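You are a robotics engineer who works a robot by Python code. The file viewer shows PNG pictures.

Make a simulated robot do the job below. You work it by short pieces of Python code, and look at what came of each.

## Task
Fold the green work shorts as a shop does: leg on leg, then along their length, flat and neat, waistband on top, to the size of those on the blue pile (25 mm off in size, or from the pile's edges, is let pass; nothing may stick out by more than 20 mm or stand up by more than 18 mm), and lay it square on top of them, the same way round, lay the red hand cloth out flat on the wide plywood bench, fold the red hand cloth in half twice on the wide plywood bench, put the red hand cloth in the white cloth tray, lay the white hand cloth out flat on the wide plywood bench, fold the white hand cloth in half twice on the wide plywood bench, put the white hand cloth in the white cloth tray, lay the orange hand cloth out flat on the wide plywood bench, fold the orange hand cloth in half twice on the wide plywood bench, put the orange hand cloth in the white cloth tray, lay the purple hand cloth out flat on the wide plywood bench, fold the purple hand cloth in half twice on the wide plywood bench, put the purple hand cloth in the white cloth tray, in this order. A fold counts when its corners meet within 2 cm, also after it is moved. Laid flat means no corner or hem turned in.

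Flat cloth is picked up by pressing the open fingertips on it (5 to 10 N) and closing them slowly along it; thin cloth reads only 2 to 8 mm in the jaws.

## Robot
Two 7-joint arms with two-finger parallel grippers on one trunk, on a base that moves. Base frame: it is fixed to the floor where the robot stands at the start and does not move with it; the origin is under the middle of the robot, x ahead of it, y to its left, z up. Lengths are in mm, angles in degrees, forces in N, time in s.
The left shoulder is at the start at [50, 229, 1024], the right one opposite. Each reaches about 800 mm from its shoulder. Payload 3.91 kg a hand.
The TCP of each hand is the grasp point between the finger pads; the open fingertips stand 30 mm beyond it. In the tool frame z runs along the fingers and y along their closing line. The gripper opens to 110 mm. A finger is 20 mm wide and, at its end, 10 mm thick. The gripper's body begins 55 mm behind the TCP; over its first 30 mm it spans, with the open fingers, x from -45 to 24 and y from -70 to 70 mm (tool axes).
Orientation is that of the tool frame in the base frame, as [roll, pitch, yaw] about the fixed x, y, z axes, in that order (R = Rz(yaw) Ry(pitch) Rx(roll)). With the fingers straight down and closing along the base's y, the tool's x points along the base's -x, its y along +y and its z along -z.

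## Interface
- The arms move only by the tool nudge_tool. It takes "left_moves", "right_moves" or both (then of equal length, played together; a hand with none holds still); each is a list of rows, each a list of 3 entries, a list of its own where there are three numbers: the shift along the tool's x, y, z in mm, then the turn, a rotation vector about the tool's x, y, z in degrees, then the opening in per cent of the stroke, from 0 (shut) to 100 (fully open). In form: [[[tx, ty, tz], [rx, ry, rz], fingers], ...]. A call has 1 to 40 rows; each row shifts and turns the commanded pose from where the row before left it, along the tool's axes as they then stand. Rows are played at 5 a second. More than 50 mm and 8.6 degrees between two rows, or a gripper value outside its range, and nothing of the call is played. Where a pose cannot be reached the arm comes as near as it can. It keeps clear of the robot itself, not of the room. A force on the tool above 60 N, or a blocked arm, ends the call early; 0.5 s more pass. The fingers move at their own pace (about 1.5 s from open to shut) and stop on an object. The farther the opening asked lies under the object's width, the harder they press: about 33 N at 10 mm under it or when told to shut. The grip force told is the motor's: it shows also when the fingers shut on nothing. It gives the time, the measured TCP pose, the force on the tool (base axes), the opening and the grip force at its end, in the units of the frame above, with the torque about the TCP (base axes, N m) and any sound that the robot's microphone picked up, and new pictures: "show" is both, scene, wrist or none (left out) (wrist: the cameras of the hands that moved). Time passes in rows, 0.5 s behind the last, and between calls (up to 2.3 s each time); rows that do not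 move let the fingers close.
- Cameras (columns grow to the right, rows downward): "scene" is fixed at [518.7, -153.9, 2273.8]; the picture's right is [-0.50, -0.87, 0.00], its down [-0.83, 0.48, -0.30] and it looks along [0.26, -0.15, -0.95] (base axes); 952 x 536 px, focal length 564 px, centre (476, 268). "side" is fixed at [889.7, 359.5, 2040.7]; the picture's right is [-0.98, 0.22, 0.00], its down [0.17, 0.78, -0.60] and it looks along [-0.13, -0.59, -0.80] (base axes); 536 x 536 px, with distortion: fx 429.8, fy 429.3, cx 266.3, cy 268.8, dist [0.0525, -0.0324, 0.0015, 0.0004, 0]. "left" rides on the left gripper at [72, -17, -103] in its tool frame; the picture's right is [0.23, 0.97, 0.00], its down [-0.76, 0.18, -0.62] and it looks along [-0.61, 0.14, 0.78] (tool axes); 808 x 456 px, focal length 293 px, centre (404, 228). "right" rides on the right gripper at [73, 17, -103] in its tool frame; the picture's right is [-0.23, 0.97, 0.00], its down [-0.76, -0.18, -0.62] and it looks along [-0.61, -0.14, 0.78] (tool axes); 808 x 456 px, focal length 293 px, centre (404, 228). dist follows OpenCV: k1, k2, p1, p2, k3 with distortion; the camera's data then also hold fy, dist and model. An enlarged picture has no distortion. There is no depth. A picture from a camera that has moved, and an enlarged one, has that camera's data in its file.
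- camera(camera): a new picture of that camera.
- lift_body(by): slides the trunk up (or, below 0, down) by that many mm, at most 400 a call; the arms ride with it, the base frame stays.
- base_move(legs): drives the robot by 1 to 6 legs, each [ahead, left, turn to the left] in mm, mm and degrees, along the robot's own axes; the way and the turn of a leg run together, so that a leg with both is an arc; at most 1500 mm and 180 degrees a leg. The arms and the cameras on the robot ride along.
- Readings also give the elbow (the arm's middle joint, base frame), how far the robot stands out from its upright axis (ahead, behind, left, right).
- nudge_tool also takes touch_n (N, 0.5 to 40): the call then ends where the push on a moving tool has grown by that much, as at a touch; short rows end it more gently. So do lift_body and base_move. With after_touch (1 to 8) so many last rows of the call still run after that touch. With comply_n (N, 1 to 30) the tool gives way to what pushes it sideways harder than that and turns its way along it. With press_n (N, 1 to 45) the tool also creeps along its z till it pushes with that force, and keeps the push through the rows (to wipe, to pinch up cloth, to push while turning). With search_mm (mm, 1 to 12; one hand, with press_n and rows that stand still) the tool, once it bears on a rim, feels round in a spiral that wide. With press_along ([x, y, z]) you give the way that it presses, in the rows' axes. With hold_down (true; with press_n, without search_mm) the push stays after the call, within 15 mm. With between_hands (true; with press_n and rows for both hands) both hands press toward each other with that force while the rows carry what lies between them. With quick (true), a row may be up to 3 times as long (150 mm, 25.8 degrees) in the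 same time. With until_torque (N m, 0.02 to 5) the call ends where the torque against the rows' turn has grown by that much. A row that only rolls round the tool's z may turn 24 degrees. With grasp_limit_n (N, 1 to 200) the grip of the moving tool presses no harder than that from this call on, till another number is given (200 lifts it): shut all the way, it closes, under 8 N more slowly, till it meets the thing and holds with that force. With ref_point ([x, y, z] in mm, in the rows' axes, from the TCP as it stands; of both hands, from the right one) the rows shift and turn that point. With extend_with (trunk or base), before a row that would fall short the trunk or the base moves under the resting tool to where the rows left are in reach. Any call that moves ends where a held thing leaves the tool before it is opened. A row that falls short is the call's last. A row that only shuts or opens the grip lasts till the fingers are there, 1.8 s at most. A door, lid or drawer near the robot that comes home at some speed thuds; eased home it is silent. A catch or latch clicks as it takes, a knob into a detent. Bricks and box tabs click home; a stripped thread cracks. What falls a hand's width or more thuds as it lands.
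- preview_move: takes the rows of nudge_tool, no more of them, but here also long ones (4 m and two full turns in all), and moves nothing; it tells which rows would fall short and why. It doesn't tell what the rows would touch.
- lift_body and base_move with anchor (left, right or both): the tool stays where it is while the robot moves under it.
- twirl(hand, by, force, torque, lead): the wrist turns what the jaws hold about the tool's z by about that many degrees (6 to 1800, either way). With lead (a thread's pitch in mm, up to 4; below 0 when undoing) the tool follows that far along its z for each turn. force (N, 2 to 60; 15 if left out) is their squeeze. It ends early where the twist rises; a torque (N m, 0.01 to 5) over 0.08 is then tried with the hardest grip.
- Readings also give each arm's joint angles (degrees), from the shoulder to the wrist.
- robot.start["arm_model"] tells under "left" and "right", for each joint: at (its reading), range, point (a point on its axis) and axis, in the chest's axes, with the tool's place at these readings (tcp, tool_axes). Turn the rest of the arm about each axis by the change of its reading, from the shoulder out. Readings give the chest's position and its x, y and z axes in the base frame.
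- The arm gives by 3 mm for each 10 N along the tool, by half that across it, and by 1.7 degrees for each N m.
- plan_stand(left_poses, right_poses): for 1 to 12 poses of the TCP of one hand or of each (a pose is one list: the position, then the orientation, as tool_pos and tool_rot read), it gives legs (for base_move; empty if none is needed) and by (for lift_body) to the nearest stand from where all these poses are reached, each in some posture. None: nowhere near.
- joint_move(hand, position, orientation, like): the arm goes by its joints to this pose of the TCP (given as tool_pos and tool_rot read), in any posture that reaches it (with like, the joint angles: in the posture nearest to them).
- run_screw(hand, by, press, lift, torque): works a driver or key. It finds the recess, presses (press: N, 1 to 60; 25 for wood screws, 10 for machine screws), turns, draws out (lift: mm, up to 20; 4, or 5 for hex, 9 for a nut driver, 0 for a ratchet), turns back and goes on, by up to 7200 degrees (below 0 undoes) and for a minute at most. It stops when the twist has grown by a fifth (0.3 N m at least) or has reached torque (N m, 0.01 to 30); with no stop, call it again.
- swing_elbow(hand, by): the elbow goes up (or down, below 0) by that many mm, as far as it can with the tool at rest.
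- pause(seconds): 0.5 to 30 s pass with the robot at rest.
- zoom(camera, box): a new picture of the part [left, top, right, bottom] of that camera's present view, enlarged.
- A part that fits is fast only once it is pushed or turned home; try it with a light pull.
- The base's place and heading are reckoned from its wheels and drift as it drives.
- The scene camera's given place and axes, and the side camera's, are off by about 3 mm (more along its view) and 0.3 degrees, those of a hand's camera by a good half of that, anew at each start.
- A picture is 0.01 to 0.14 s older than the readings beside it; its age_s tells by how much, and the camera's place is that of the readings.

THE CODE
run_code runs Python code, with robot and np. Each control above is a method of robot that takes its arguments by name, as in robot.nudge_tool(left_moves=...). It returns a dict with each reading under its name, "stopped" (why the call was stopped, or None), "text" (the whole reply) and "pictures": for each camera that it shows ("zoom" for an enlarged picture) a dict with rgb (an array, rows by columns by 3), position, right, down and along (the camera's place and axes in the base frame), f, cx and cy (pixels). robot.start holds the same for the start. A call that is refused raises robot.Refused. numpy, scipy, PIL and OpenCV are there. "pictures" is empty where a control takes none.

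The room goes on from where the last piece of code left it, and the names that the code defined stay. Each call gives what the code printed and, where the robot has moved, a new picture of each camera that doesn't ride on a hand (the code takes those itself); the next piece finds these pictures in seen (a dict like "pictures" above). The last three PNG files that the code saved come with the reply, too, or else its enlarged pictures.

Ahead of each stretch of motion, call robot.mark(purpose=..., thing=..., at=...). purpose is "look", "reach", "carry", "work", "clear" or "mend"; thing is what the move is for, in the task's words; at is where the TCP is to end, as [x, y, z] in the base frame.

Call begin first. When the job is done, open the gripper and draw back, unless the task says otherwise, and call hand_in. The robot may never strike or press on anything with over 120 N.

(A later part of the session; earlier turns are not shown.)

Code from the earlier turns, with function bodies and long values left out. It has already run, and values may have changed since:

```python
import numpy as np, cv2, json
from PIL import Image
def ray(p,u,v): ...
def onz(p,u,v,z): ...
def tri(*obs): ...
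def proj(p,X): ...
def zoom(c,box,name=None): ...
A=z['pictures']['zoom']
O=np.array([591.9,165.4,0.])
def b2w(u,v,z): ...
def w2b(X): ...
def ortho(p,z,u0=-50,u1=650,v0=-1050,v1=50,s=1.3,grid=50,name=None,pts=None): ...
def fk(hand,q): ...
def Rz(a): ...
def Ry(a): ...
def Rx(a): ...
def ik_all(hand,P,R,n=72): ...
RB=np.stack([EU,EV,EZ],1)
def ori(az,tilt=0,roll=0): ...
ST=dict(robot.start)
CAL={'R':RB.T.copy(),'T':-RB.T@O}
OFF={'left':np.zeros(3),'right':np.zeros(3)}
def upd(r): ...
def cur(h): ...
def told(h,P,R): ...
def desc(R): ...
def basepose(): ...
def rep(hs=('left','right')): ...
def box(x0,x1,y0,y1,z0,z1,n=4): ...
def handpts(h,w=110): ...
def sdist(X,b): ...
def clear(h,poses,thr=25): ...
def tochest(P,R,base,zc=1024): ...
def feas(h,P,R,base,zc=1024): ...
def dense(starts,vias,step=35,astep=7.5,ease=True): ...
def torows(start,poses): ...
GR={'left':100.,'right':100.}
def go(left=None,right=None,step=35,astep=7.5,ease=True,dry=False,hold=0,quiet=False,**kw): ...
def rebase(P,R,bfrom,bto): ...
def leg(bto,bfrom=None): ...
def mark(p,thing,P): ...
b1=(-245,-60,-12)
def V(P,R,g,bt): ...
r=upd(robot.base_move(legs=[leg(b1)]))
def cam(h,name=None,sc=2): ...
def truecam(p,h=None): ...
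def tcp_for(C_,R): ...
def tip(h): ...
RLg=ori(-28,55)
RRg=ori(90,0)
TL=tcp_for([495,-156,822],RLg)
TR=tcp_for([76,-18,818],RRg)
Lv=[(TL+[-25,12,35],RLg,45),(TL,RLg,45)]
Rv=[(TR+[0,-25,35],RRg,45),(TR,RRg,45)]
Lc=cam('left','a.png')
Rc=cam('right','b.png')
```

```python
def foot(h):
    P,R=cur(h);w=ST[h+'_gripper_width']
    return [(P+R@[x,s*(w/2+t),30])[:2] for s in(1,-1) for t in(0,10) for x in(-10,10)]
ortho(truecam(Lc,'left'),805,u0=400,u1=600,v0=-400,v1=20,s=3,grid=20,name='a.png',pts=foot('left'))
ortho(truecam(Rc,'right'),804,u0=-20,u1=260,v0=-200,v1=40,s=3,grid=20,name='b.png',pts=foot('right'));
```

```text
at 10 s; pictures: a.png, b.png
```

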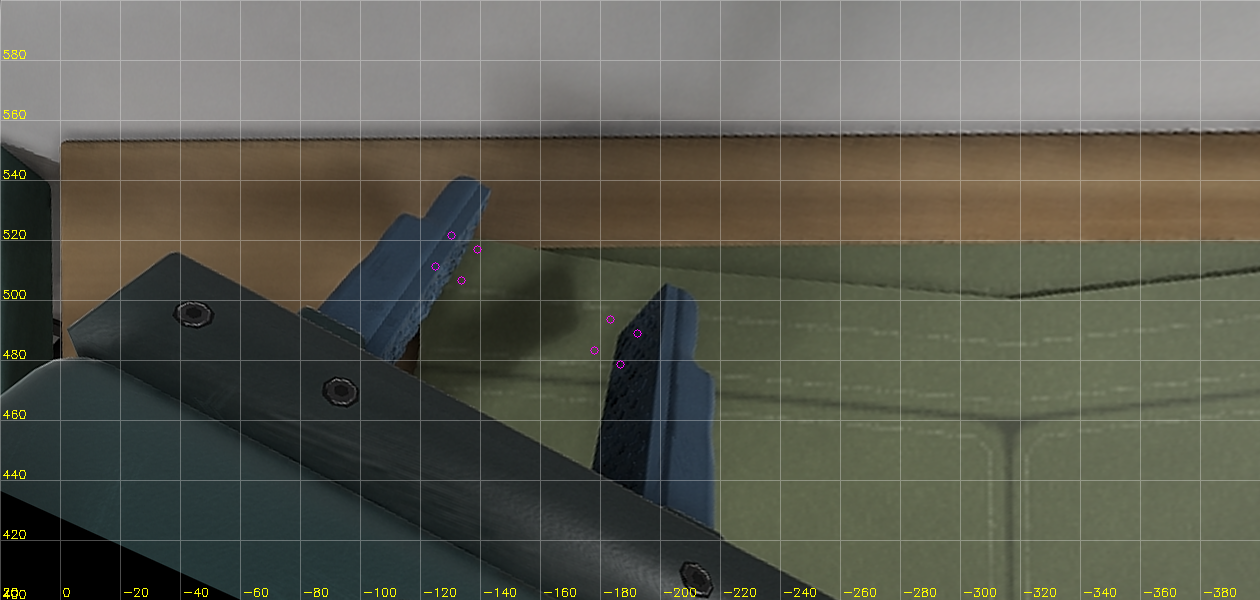

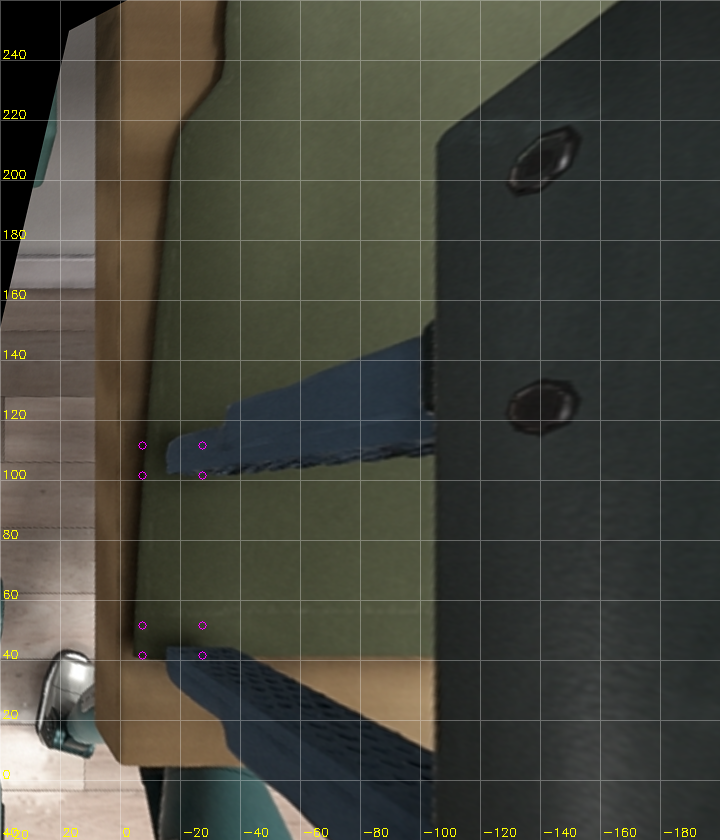

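```python
def touch(hs,d=30,n=3,stepmm=4,direction=(0,0,-1)):
    hs=[hs] if isinstance(hs,str) else hs
    kw={}
    for h in hs:
        P,R=cur(h);v=R.T@np.array(direction,float)*stepmm
        kw[h+'_moves']=[[v.round(3).tolist(),[0,0,0],GR[h]]]*int(np.ceil(d/stepmm))
    r=upd(robot.nudge_tool(touch_n=n,**kw));return r
def pinch(hs,shift=None,n=8,force=7,g1=0,pre=2,post=2,along=(0,0,-1)):
    hs=[hs] if isinstance(hs,str) else hs
    kw={}
    for h in hs:
        P,R=cur(h);s=np.zeros(3) if shift is None else R.T@np.array(shift[h] if isinstance(shift,dict) else shift,float)/n
        g0=GR[h]
        kw[h+'_moves']=[[[0,0,0],[0,0,0],g0]]*pre+[[s.round(3).tolist(),[0,0,0],round(g0+(g1-g0)*(i+1)/n,2)] for i in range(n)]+[[[0,0,0],[0,0,0],g1]]*post
        pa=(R.T@np.array(along,float)).round(4).tolist();GR[h]=g1
    r=upd(robot.nudge_tool(press_n=force,press_along=pa,**kw))
    print({k:r[k] for k in r if k not in robot.start});rep(hs);return r
mark('reach','green work shorts',TL-[0,0,20])
r=touch('left');print(r['text']);rep(['left'])
r=pinch('left',shift=np.array([-np.sin(np.radians(28)),-np.cos(np.radians(28)),0])*22)
Lc=cam('left','a.png')
```

```text
time: 12.3
left_tool_pos: [1044.6, -53.0, 828.9]
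left_tool_rot: [-179.7, -55.0, -38.1]
left_contact_force: [-1.0, 0.0, -0.8]
left_torque: [-0.12, -0.27, 0.07]
left_gripper_width: 49.3
left_grasp_force: 0.0
left_joint angles: [92.3, 13.9, -113.1, 60.5, -126.2, 29.4, 62.1]
left_elbow: [783.0, 293.0, 1028.1]
right_tool_pos: [662.5, 137.1, 847.8]
right_tool_rot: [179.8, 0.0, 80.2]
right_contact_force: [-0.2, 0.0, -0.1]
right_torque: [0.0, -0.03, 0.01]
right_gripper_width: 50.0
right_grasp_force: 0.1
right_joint angles: [128.2, -10.5, -116.6, 103.4, -53.6, 54.4, -8.5]
right_elbow: [567.0, -95.1, 1201.8]
left joints allow a turn about the tool's z of: [260.0, -160.0]
trunk travel left (down, up): [-243.0, 260.0]
robot x, y, heading: [348.9, 153.5, -20.8]
stands out: [760.0, 300.0, 360.0, 300.0]
chest position: [348.5, 153.6, 1023.1]
chest axes: [[0.9339, -0.3575, 0.0001], [0.3575, 0.9339, 0.0], [-0.0001, 0.0001, 1.0]]
stopped in row 7 (left hand): the force on the tool changed by as much as was asked; the commanded pose now lies on the row's line, as far along as the tool got
t 12.3 stopped stopped in row 7 (left hand): the force on the tool changed by as much as was asked; the commanded pose now lies on the row's line, as far along as the tool got base [-237.3  -53.5  -10.9] chest z 1023.1
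  left [ 478.5 -147.3  828.9] [-27.8  55.    0.2] w 49.3 gf 0.0 F [-1.  -0.2 -0.8] q [  92.   14. -113.   60. -126.   29.   62.] elb [ 166.  159. 1028.]
{'left_mean force': [0.61, 2.58, 7.26], 'right_mean force': [-0.11, 0.05, 0.06], "left joints allow a turn about the tool's z of": [270.0, -150.0]}
t 14.9 stopped None base [-237.3  -53.5  -10.9] chest z 1023.2
  left [ 469.1 -164.8  827.7] [-27.8  55.6  -0.1] w 8.0 gf 3.1 F [0.1 2.8 7.4] q [  91.   12. -112.   61. -130.   31.   66.] elb [ 166.  149. 1023.]
at 15 s; pictures: scene, side, a.png
```

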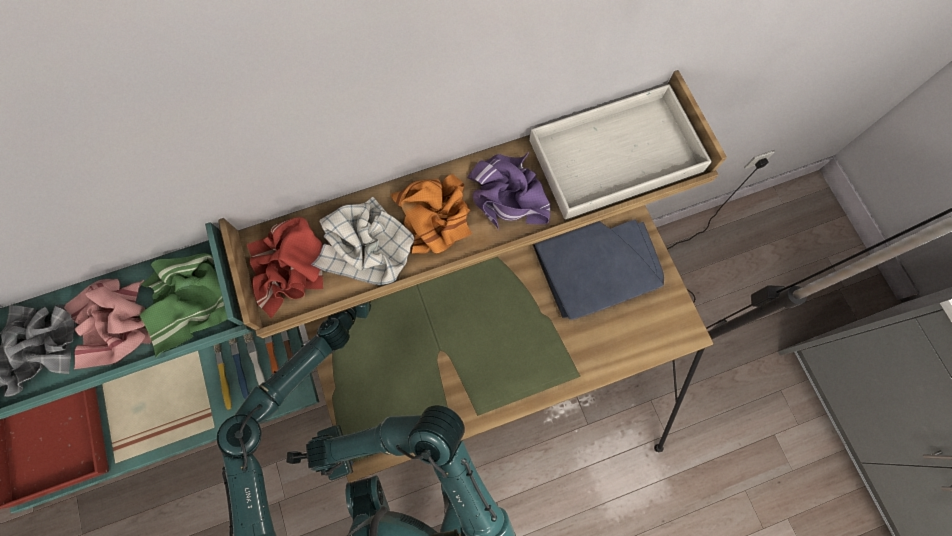

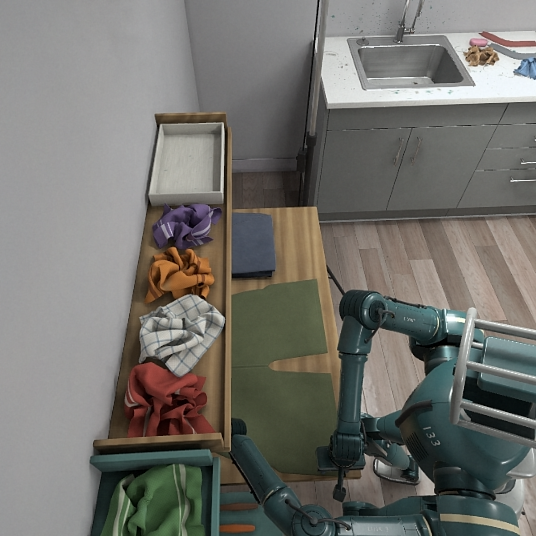

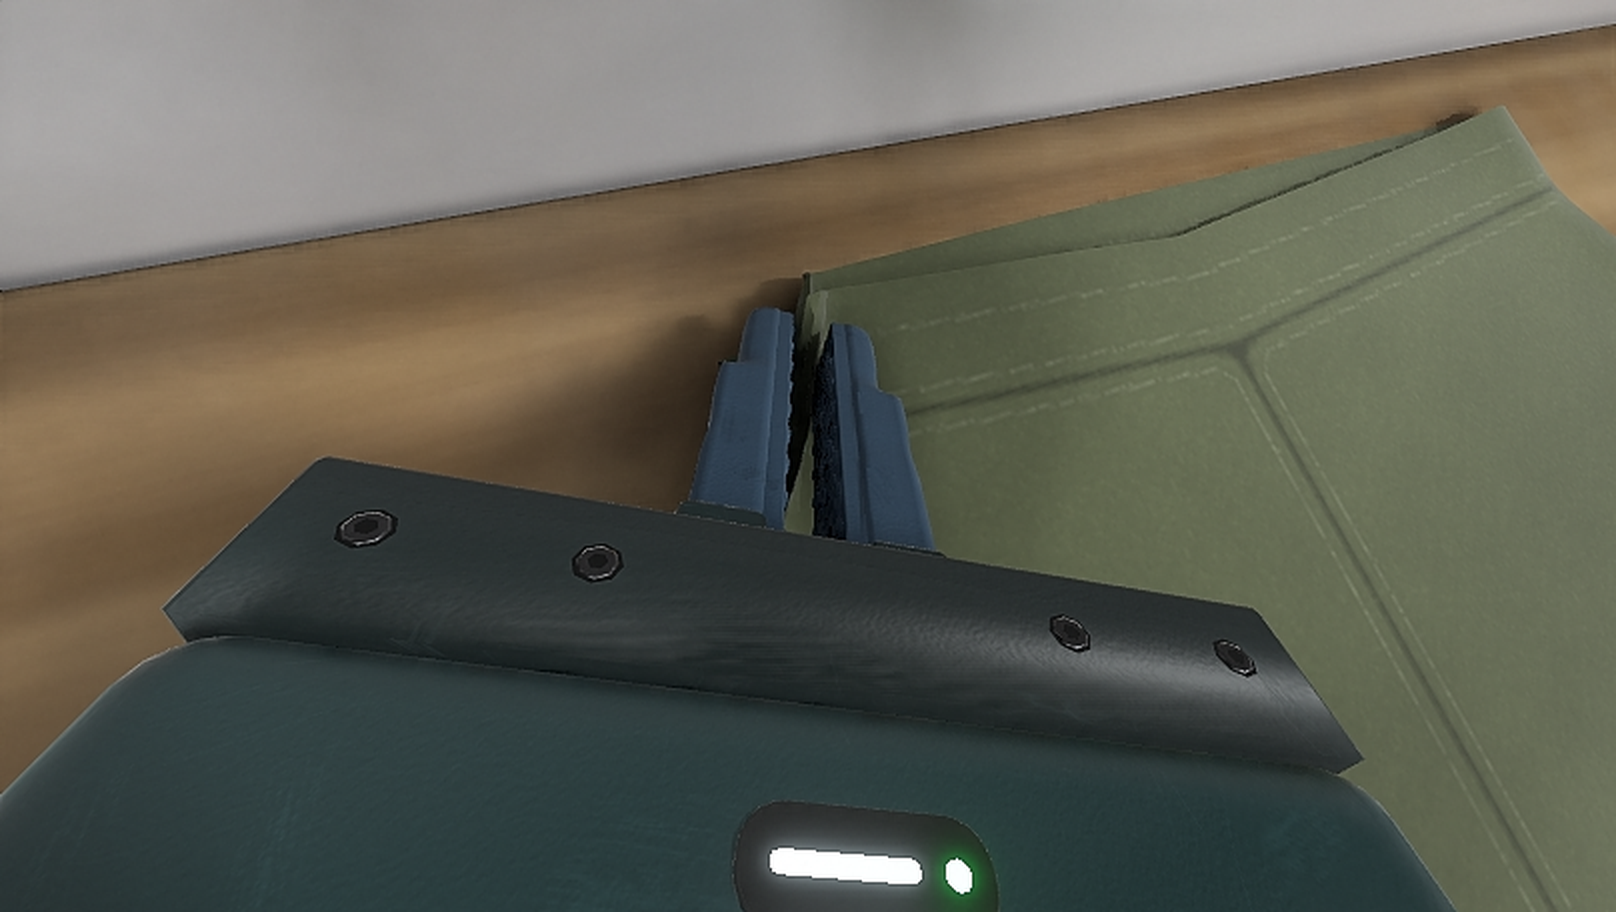

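```python
Z1=zoom('left',[340,110,500,280],'b.png')
mark('reach','green work shorts',TR+[22,0,-18])
r=touch('right');rep(['right'])
r=pinch('right',shift=[22,0,0]);rep(['left'])
Rc=cam('right','a.png')
```

```text
t 16.6 stopped stopped in row 6 (right hand): the force on the tool changed by as much as was asked; the commanded pose now lies on the row's line, as far along as the tool got base [-237.3  -53.5  -11. ] chest z 1023.1
  right [ 76.5 -17.5 833.2] [90.   0.2 -0. ] w 46.1 gf 0.2 F [0.2 0.  1.7] q [ 127.  -12. -118.  103.  -55.   53.   -8.] elb [  23. -256. 1195.]
{'left_mean force': [-0.65, 0.33, 0.82], 'right_mean force': [-2.12, -0.25, 7.34], "right joints allow a turn about the tool's z of": [70.0, -170.0]}
t 19.1 stopped None base [-237.3  -53.5  -10.9] chest z 1023.2
  right [ 98.  -17.5 832.9] [89.9  0.1 -0. ] w 4.4 gf 30.0 F [-2.4 -0.6  7.5] q [ 125.  -11. -119.   99.  -55.   55.  -11.] elb [  31. -260. 1186.]
t 19.1 stopped None base [-237.3  -53.5  -10.9] chest z 1023.2
  left [ 468.9 -164.9  828.4] [-27.7  55.9   0.1] w 5.0 gf 31.1 F [-0.6  0.1  1. ] q [  91.   12. -112.   61. -131.   31.   66.] elb [ 166.  150. 1023.]
at 19 s; pictures: scene, side, b.png, a.png
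```

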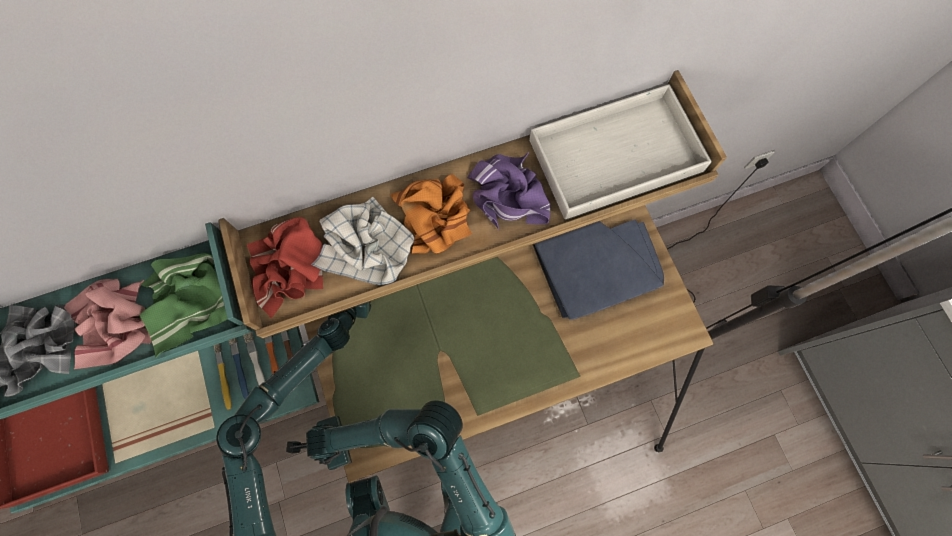

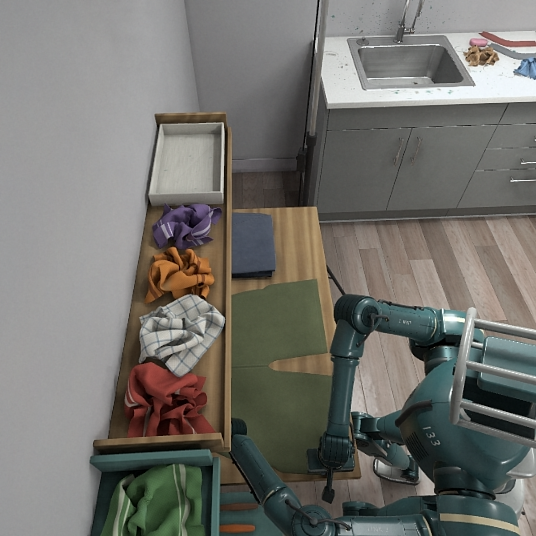

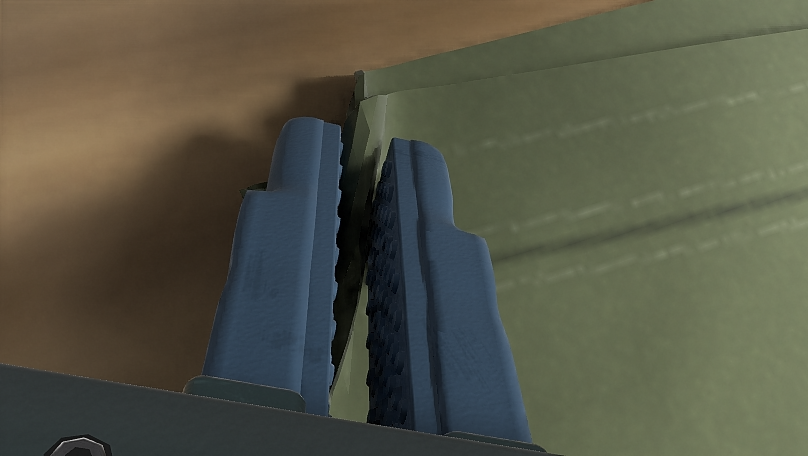

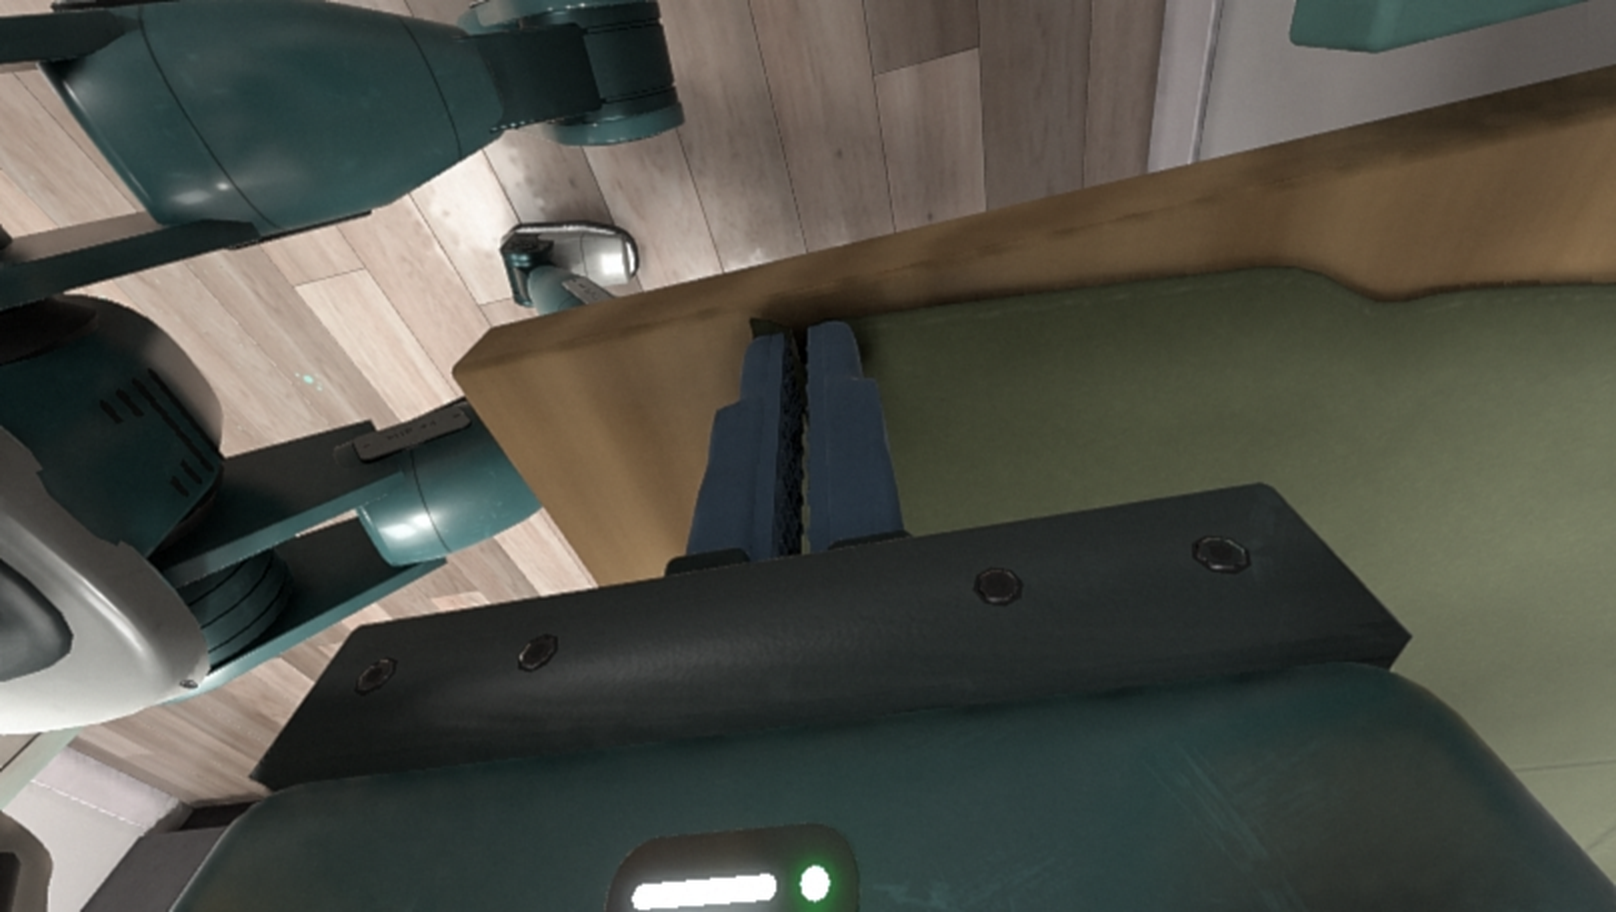

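```python
PLc=np.array([-5.,0,27]);PRc=np.array([0,0,30.])
def at(Cp,R,pc=(0,0,30),g=None): return (np.asarray(Cp,float)-R@np.array(pc,float),R,g)
P,R=cur('left');print(P+R@PLc)
Lv=[at([486,-181,842],ori(-28,55,12),PLc),at([485,-202,882],ori(-29,54,40),PLc)]
Rv=[at([104,-72,935],ori(90,8)),at([112,-206,1030],ori(90,25))]
go(Lv,Rv,step=25,dry=True)
mark('work','green work shorts',[101,-600,850])
go(Lv,Rv,step=25)
Lc=cam('left','a.png');Rc=cam('right','b.png')
```

```text
[ 486.2 -174.   809.1]
rows 15 {'left': {('fing', 'bench'): (5, 0), ('body', 'bench'): (22, 0)}, 'right': {('fing', 'bench'): (11, 0)}}
every row is in reach
{"left joints allow a turn about the tool's z of": [190.0, -200.0], "right joints allow a turn about the tool's z of": [240.0, -150.0]}
t 22.8 stopped None base [-237.3  -53.5  -10.9] chest z 1022.2
  left [ 467.4 -196.   899.6] [-29.2  53.7  39.7] w 5.0 gf 31.1 F [-2.1 -0.2 -2.2] q [ 102.    6. -117.   57. -107.   32.   14.] elb [ 158.  119. 1078.]
  right [ 113.4 -218.2 1055. ] [89.8 24.6 -0.4] w 4.3 gf 30.0 F [ 0.2 -0.1 -0.8] q [ 133.   42. -105.  106.  -40.   77.  -41.] elb [ -92. -513. 1184.]
at 24 s; pictures: scene, side, a.png, b.png
```

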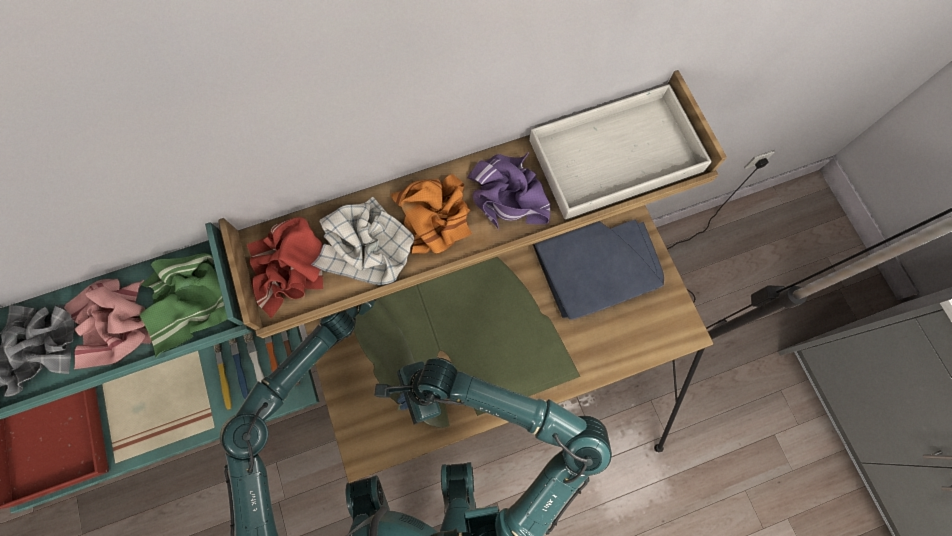

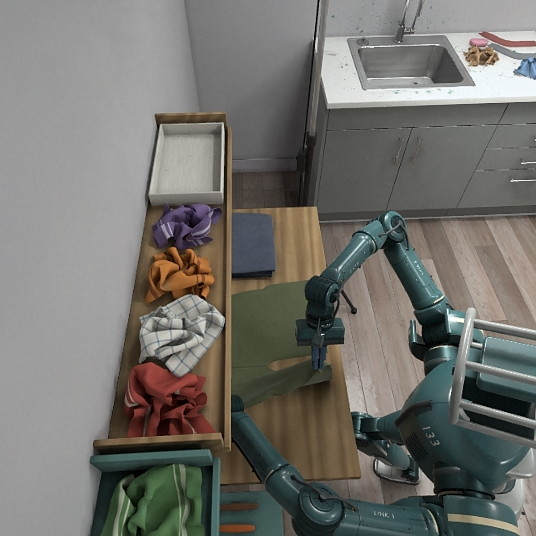

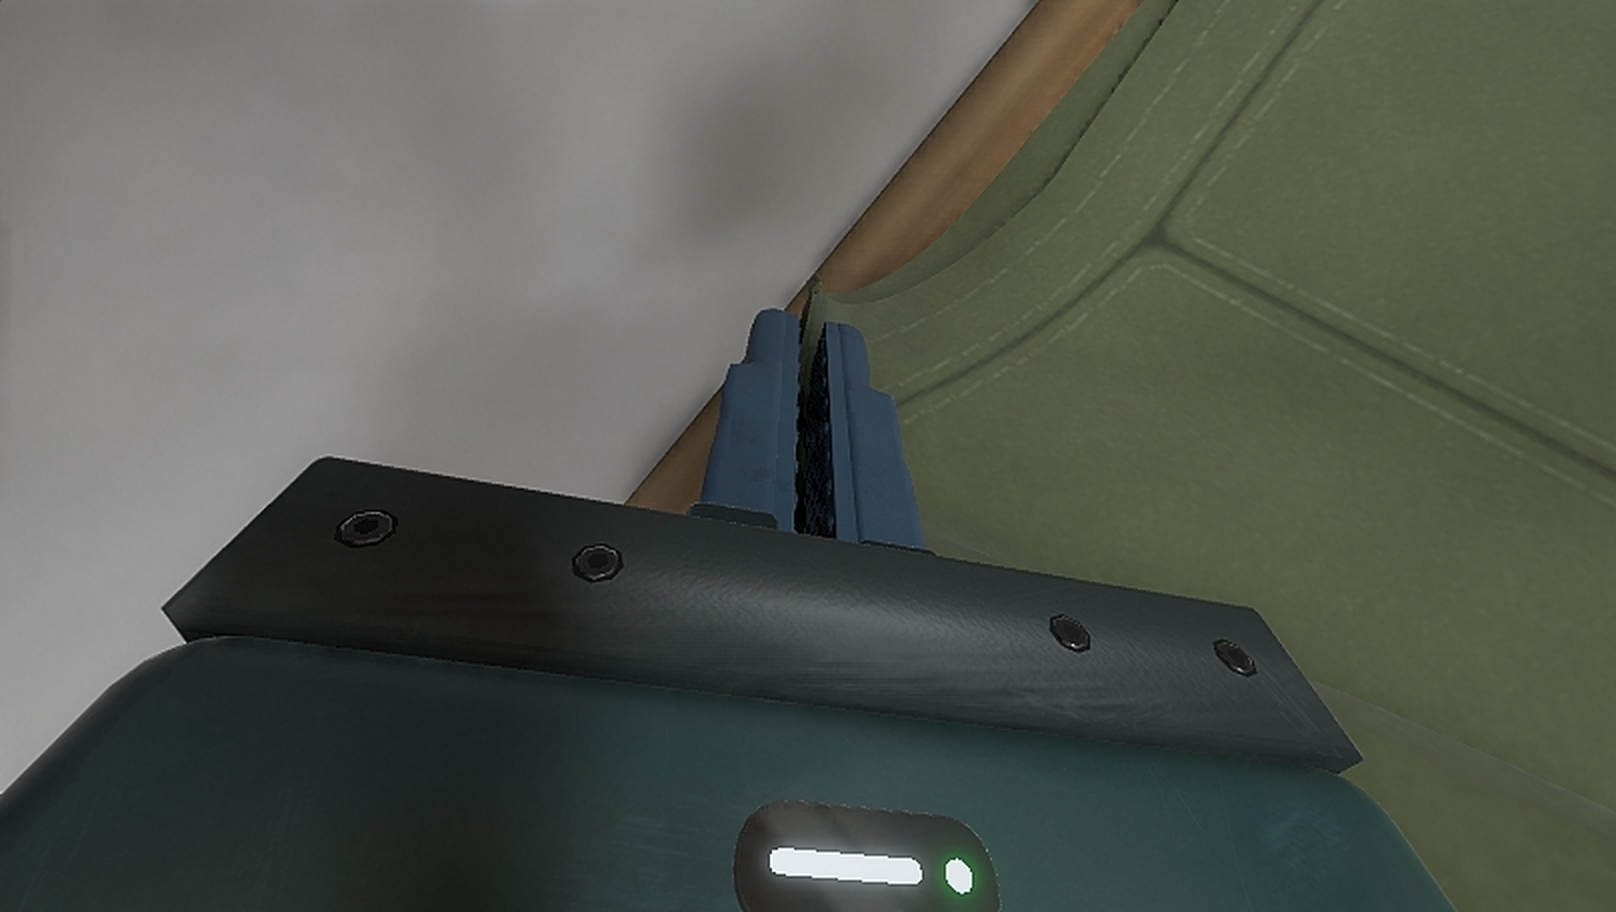

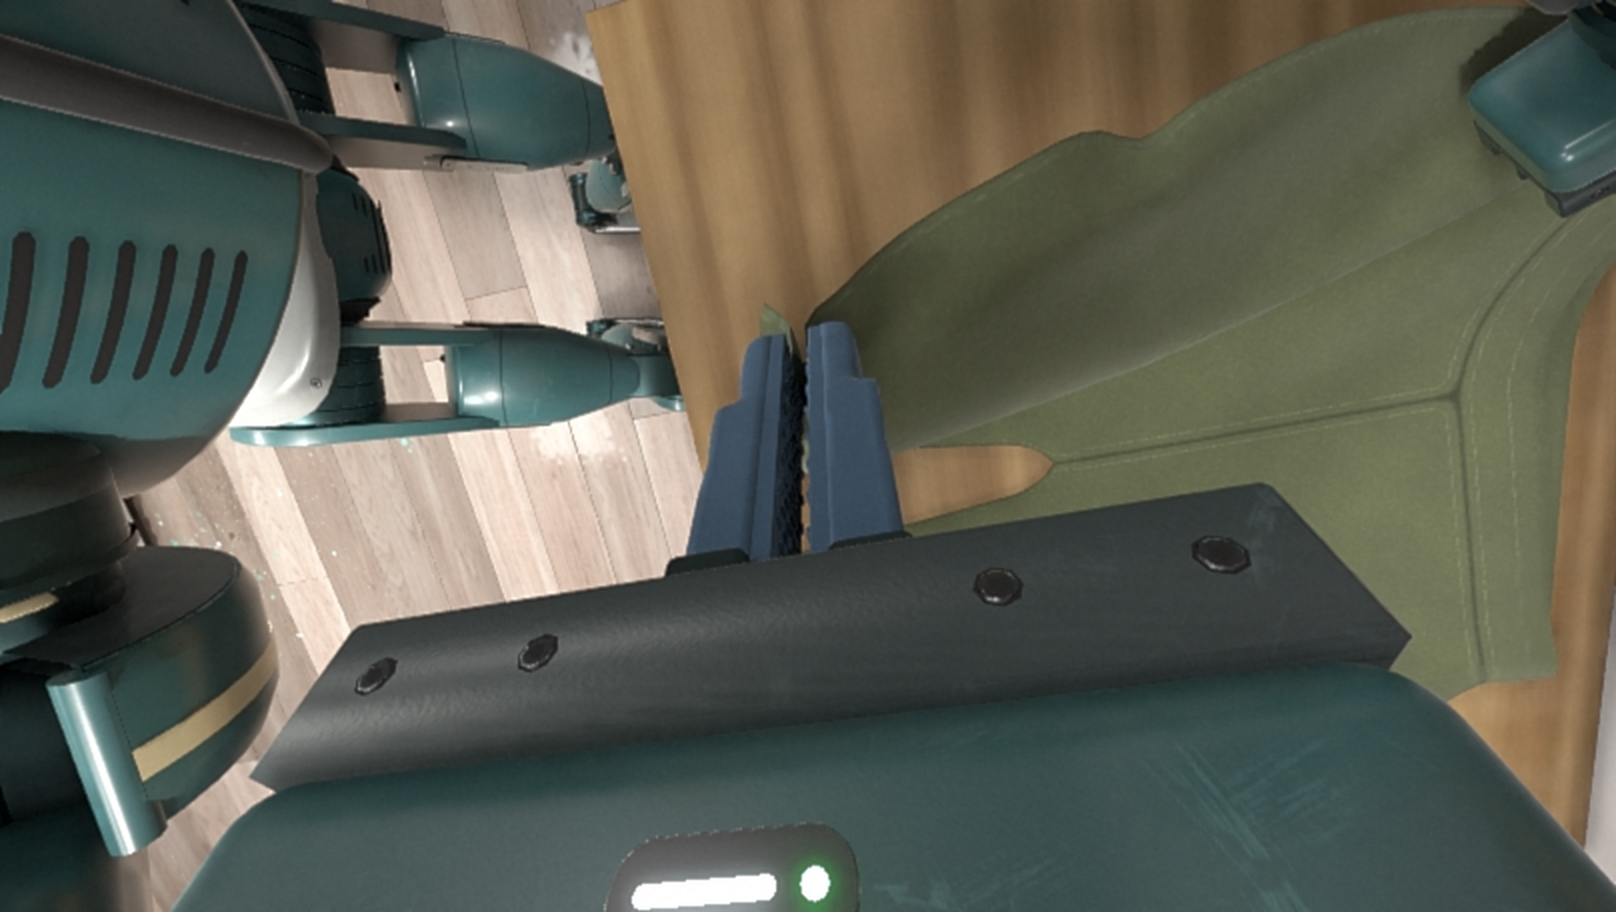

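```python
Z1=zoom('side',[215,290,365,440],'a.png')
Z2=zoom('scene',[330,270,580,440],'b.png')
Rt=truecam(Rc,'right')
print(w2b(onz(Rt,1054/2,464/2,803)),w2b(onz(Rt,1456/2,397/2,803)),w2b(onz(Rt,1557/2,677/2,806)))
```

```text
[ 231.  -317.6  803. ] [ 460.7 -317.3  803. ] [ 524.6 -514.6  806. ]
at 24 s; pictures: a.png, b.png
```

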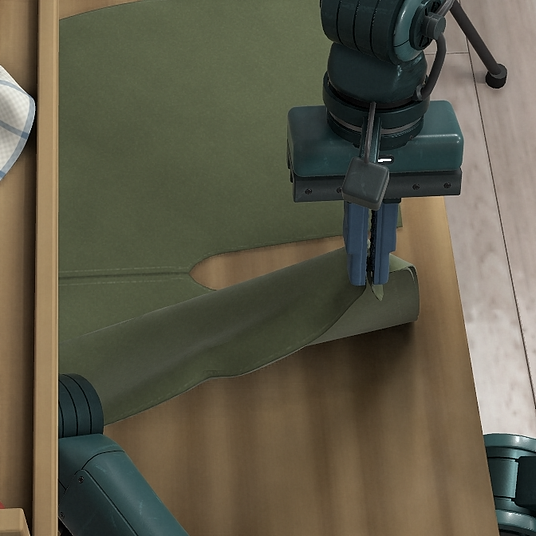

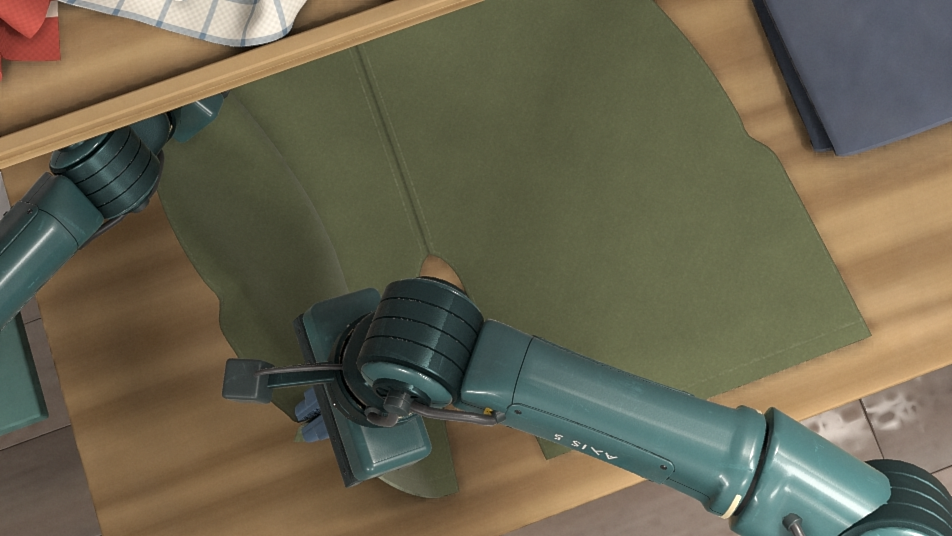

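```python
b=basepose()
r=upd(robot.base_move(legs=[leg((b[0],b[1]-222,b[2]))]));rep()
Lc=cam('left','a.png');Rc=cam('right','b.png')
Z1=zoom('side',[215,250,365,400],'c.png')
```

```text
t 26.3 stopped None base [-238.6 -284.7  -10.9] chest z 1022.2
  left [ 469.9 -417.8  899.5] [-28.7  53.7  39.7] w 5.0 gf 31.1 F [-1.7 -0.3 -2.5] q [ 102.    6. -117.   57. -107.   32.   14.] elb [ 158. -105. 1078.]
  right [ 115.4 -442.9 1054.7] [90.3 24.6 -0.4] w 4.3 gf 30.4 F [ 0.4  0.2 -0.9] q [ 133.   42. -105.  106.  -40.   77.  -41.] elb [ -87. -740. 1184.]
at 27 s; pictures: scene, side, a.png, b.png, c.png
```

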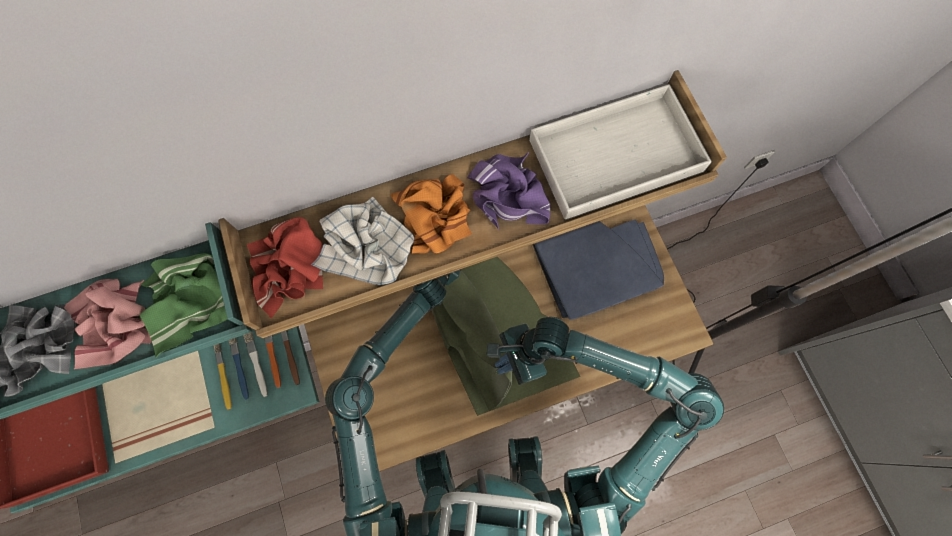

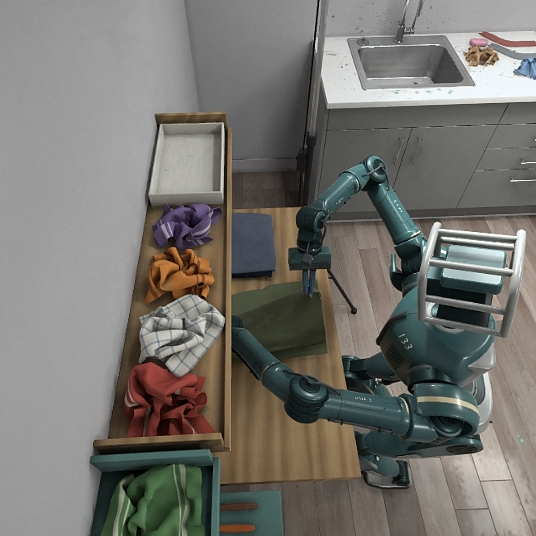

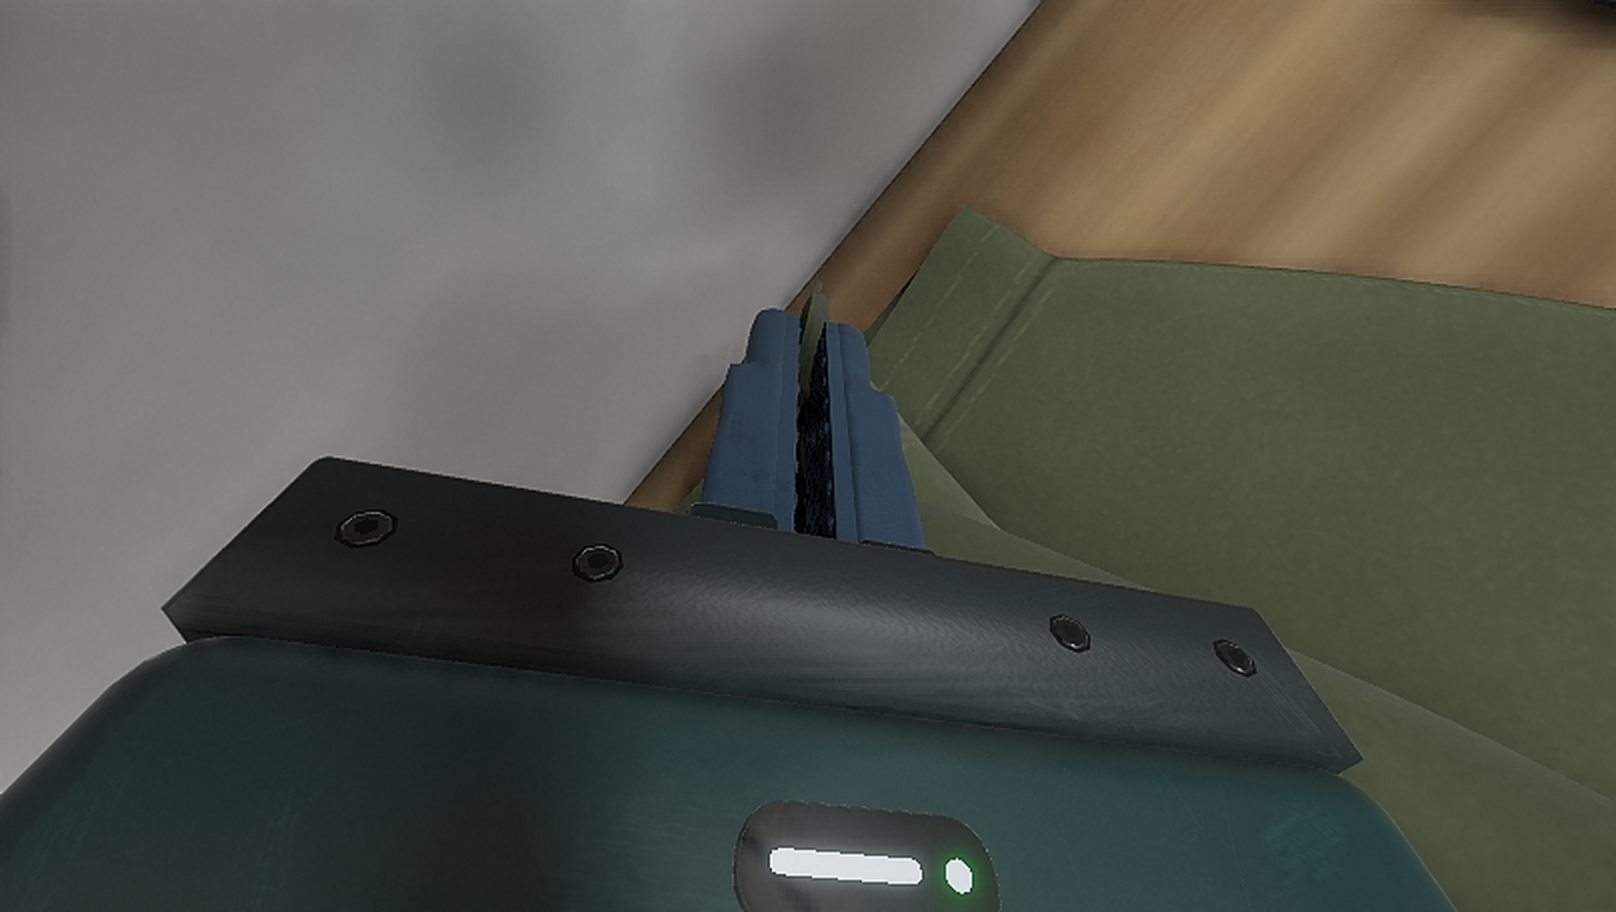

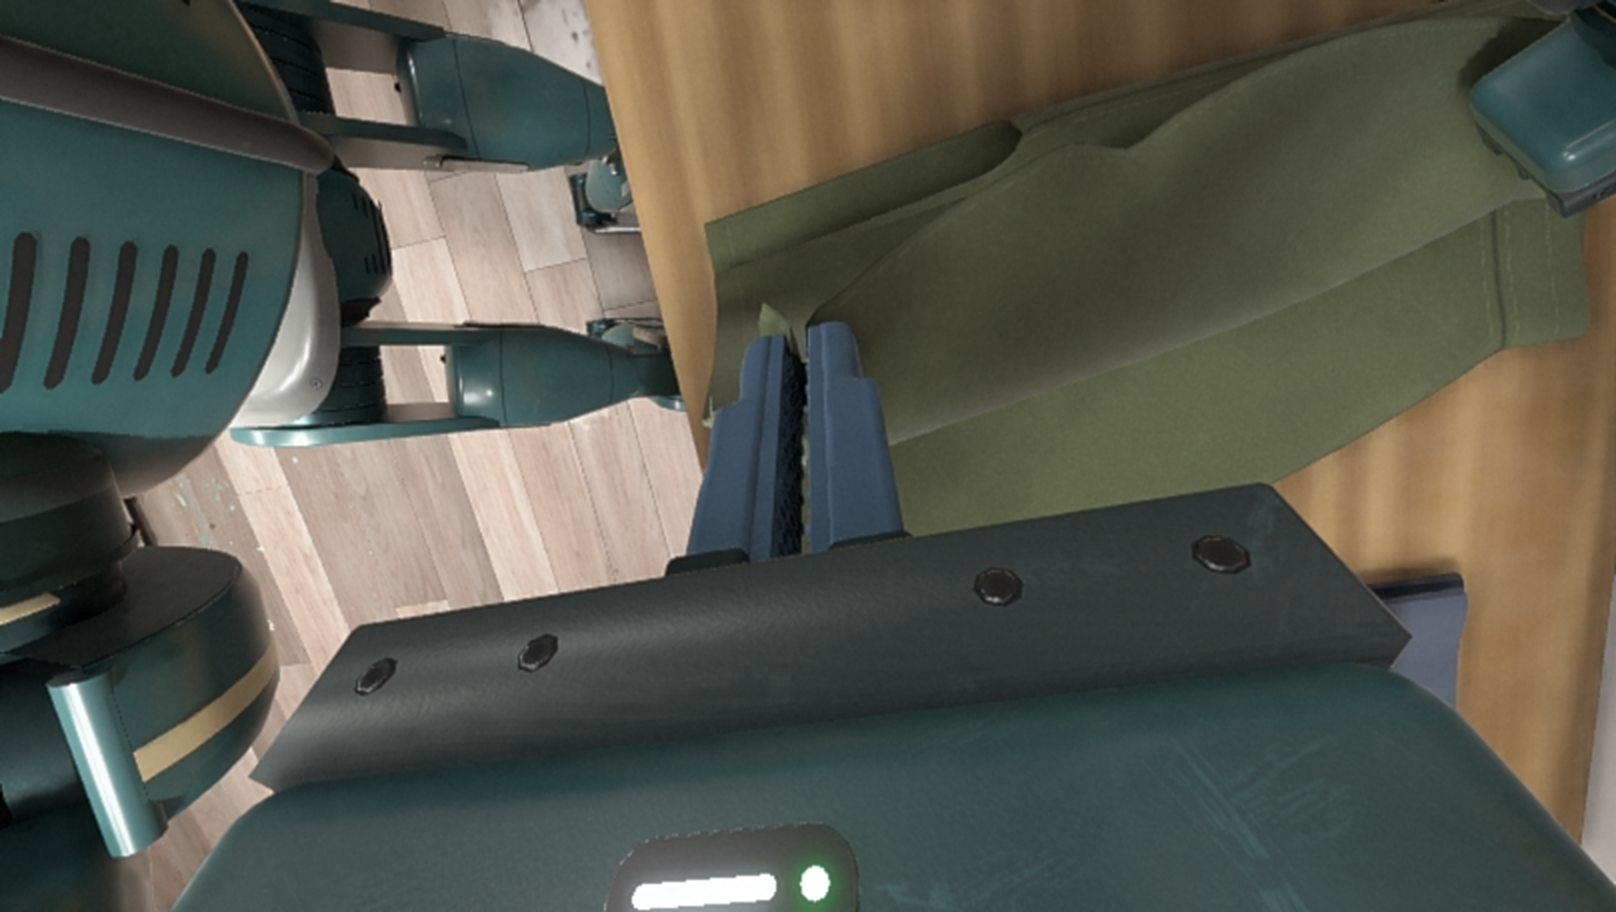

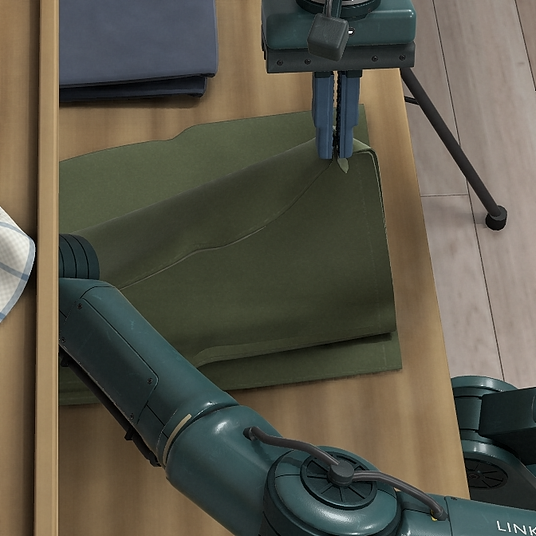

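```python
Z1=zoom('side',[270,290,340,360],'a.png')
Z2=zoom('scene',[440,345,570,420],'b.png')
Z3=zoom('right',[330,50,570,185],'c.png')
Rt=truecam(Rc,'right');Lt=truecam(Lc,'left')
print('R: hem in',w2b(onz(Rt,706/2,224/2,803)),'waist R',w2b(onz(Rt,1588/2,334/2,806)),'band',w2b(onz(Rt,1504/2,347/2,806)))
print('L: waist R',w2b(onz(Lt,968/2,207/2,806)),'band',w2b(onz(Lt,1057/2,257/2,806)))
```

```text
R: hem in [  44.6 -354.   803. ] waist R [ 525.4 -514.5  806. ] band [ 483.9 -513.9  806. ]
L: waist R [ 523.  -515.2  806. ] band [ 483.1 -516.4  806. ]
at 27 s; pictures: a.png, b.png, c.png
```

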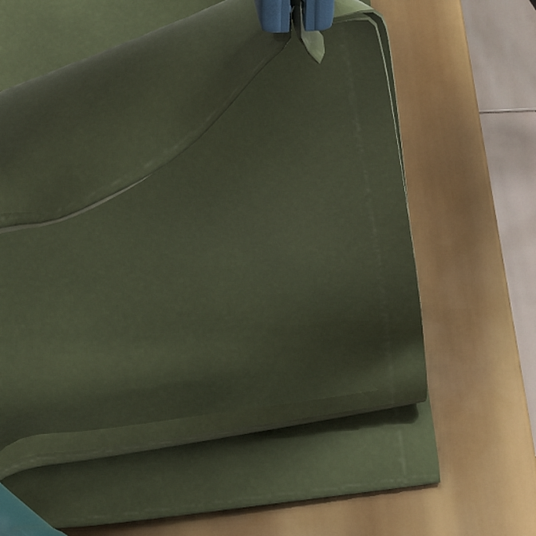

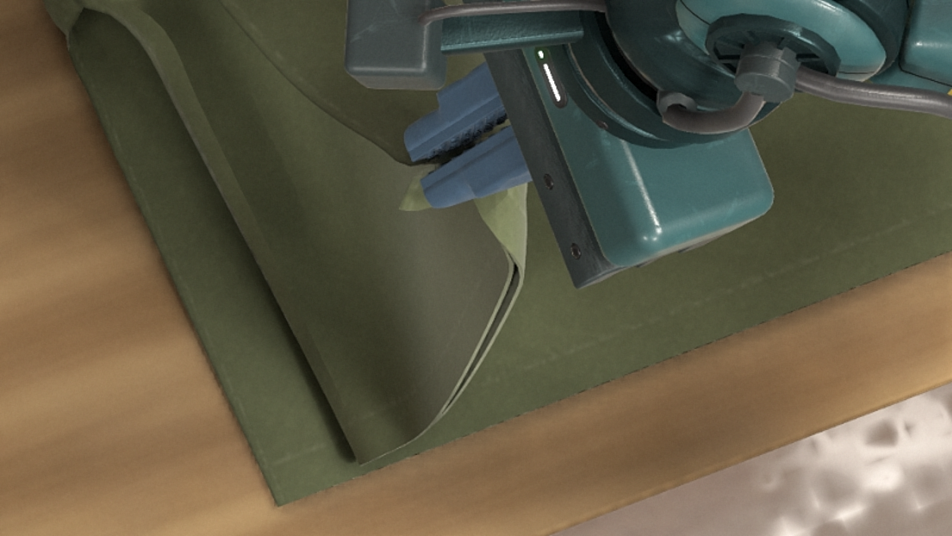

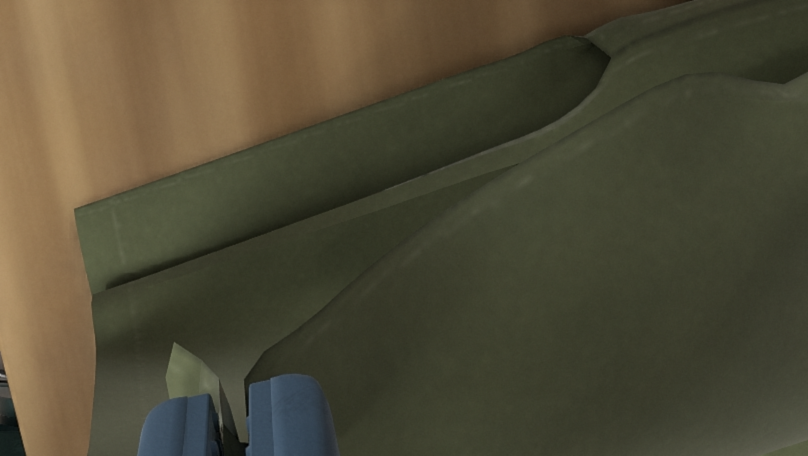

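```python
P,R=cur('left');print(P+R@PLc,tip('right'))
Lv=[at([486,-432,878],ori(-29,52,85),PLc),at([486,-446,862],ori(-28,48,135),PLc)]
Rv=[at([114,-468,988],ori(90,55)),at([110,-535,930],ori(90,88))]
go(Lv,Rv,step=25,dry=True)
Lv2=Lv+[at([486,-462,835],ori(-28,42,140),PLc)];Rv2=Rv+[at([100,-615,835],ori(90,62))]
go(Lv2,Rv2,step=25,dry=True)
```

```text
[ 488.5 -424.4  880.4] [ 115.3 -430.4 1027.4]
rows 15 {'left': {}, 'right': {}}
every row is in reach
rows 19 {'left': {('fing', 'bench'): (21, 18)}, 'right': {('body', 'pile'): (13, 18)}}
every row is in reach
at 27 s; pictures: scene, side
```

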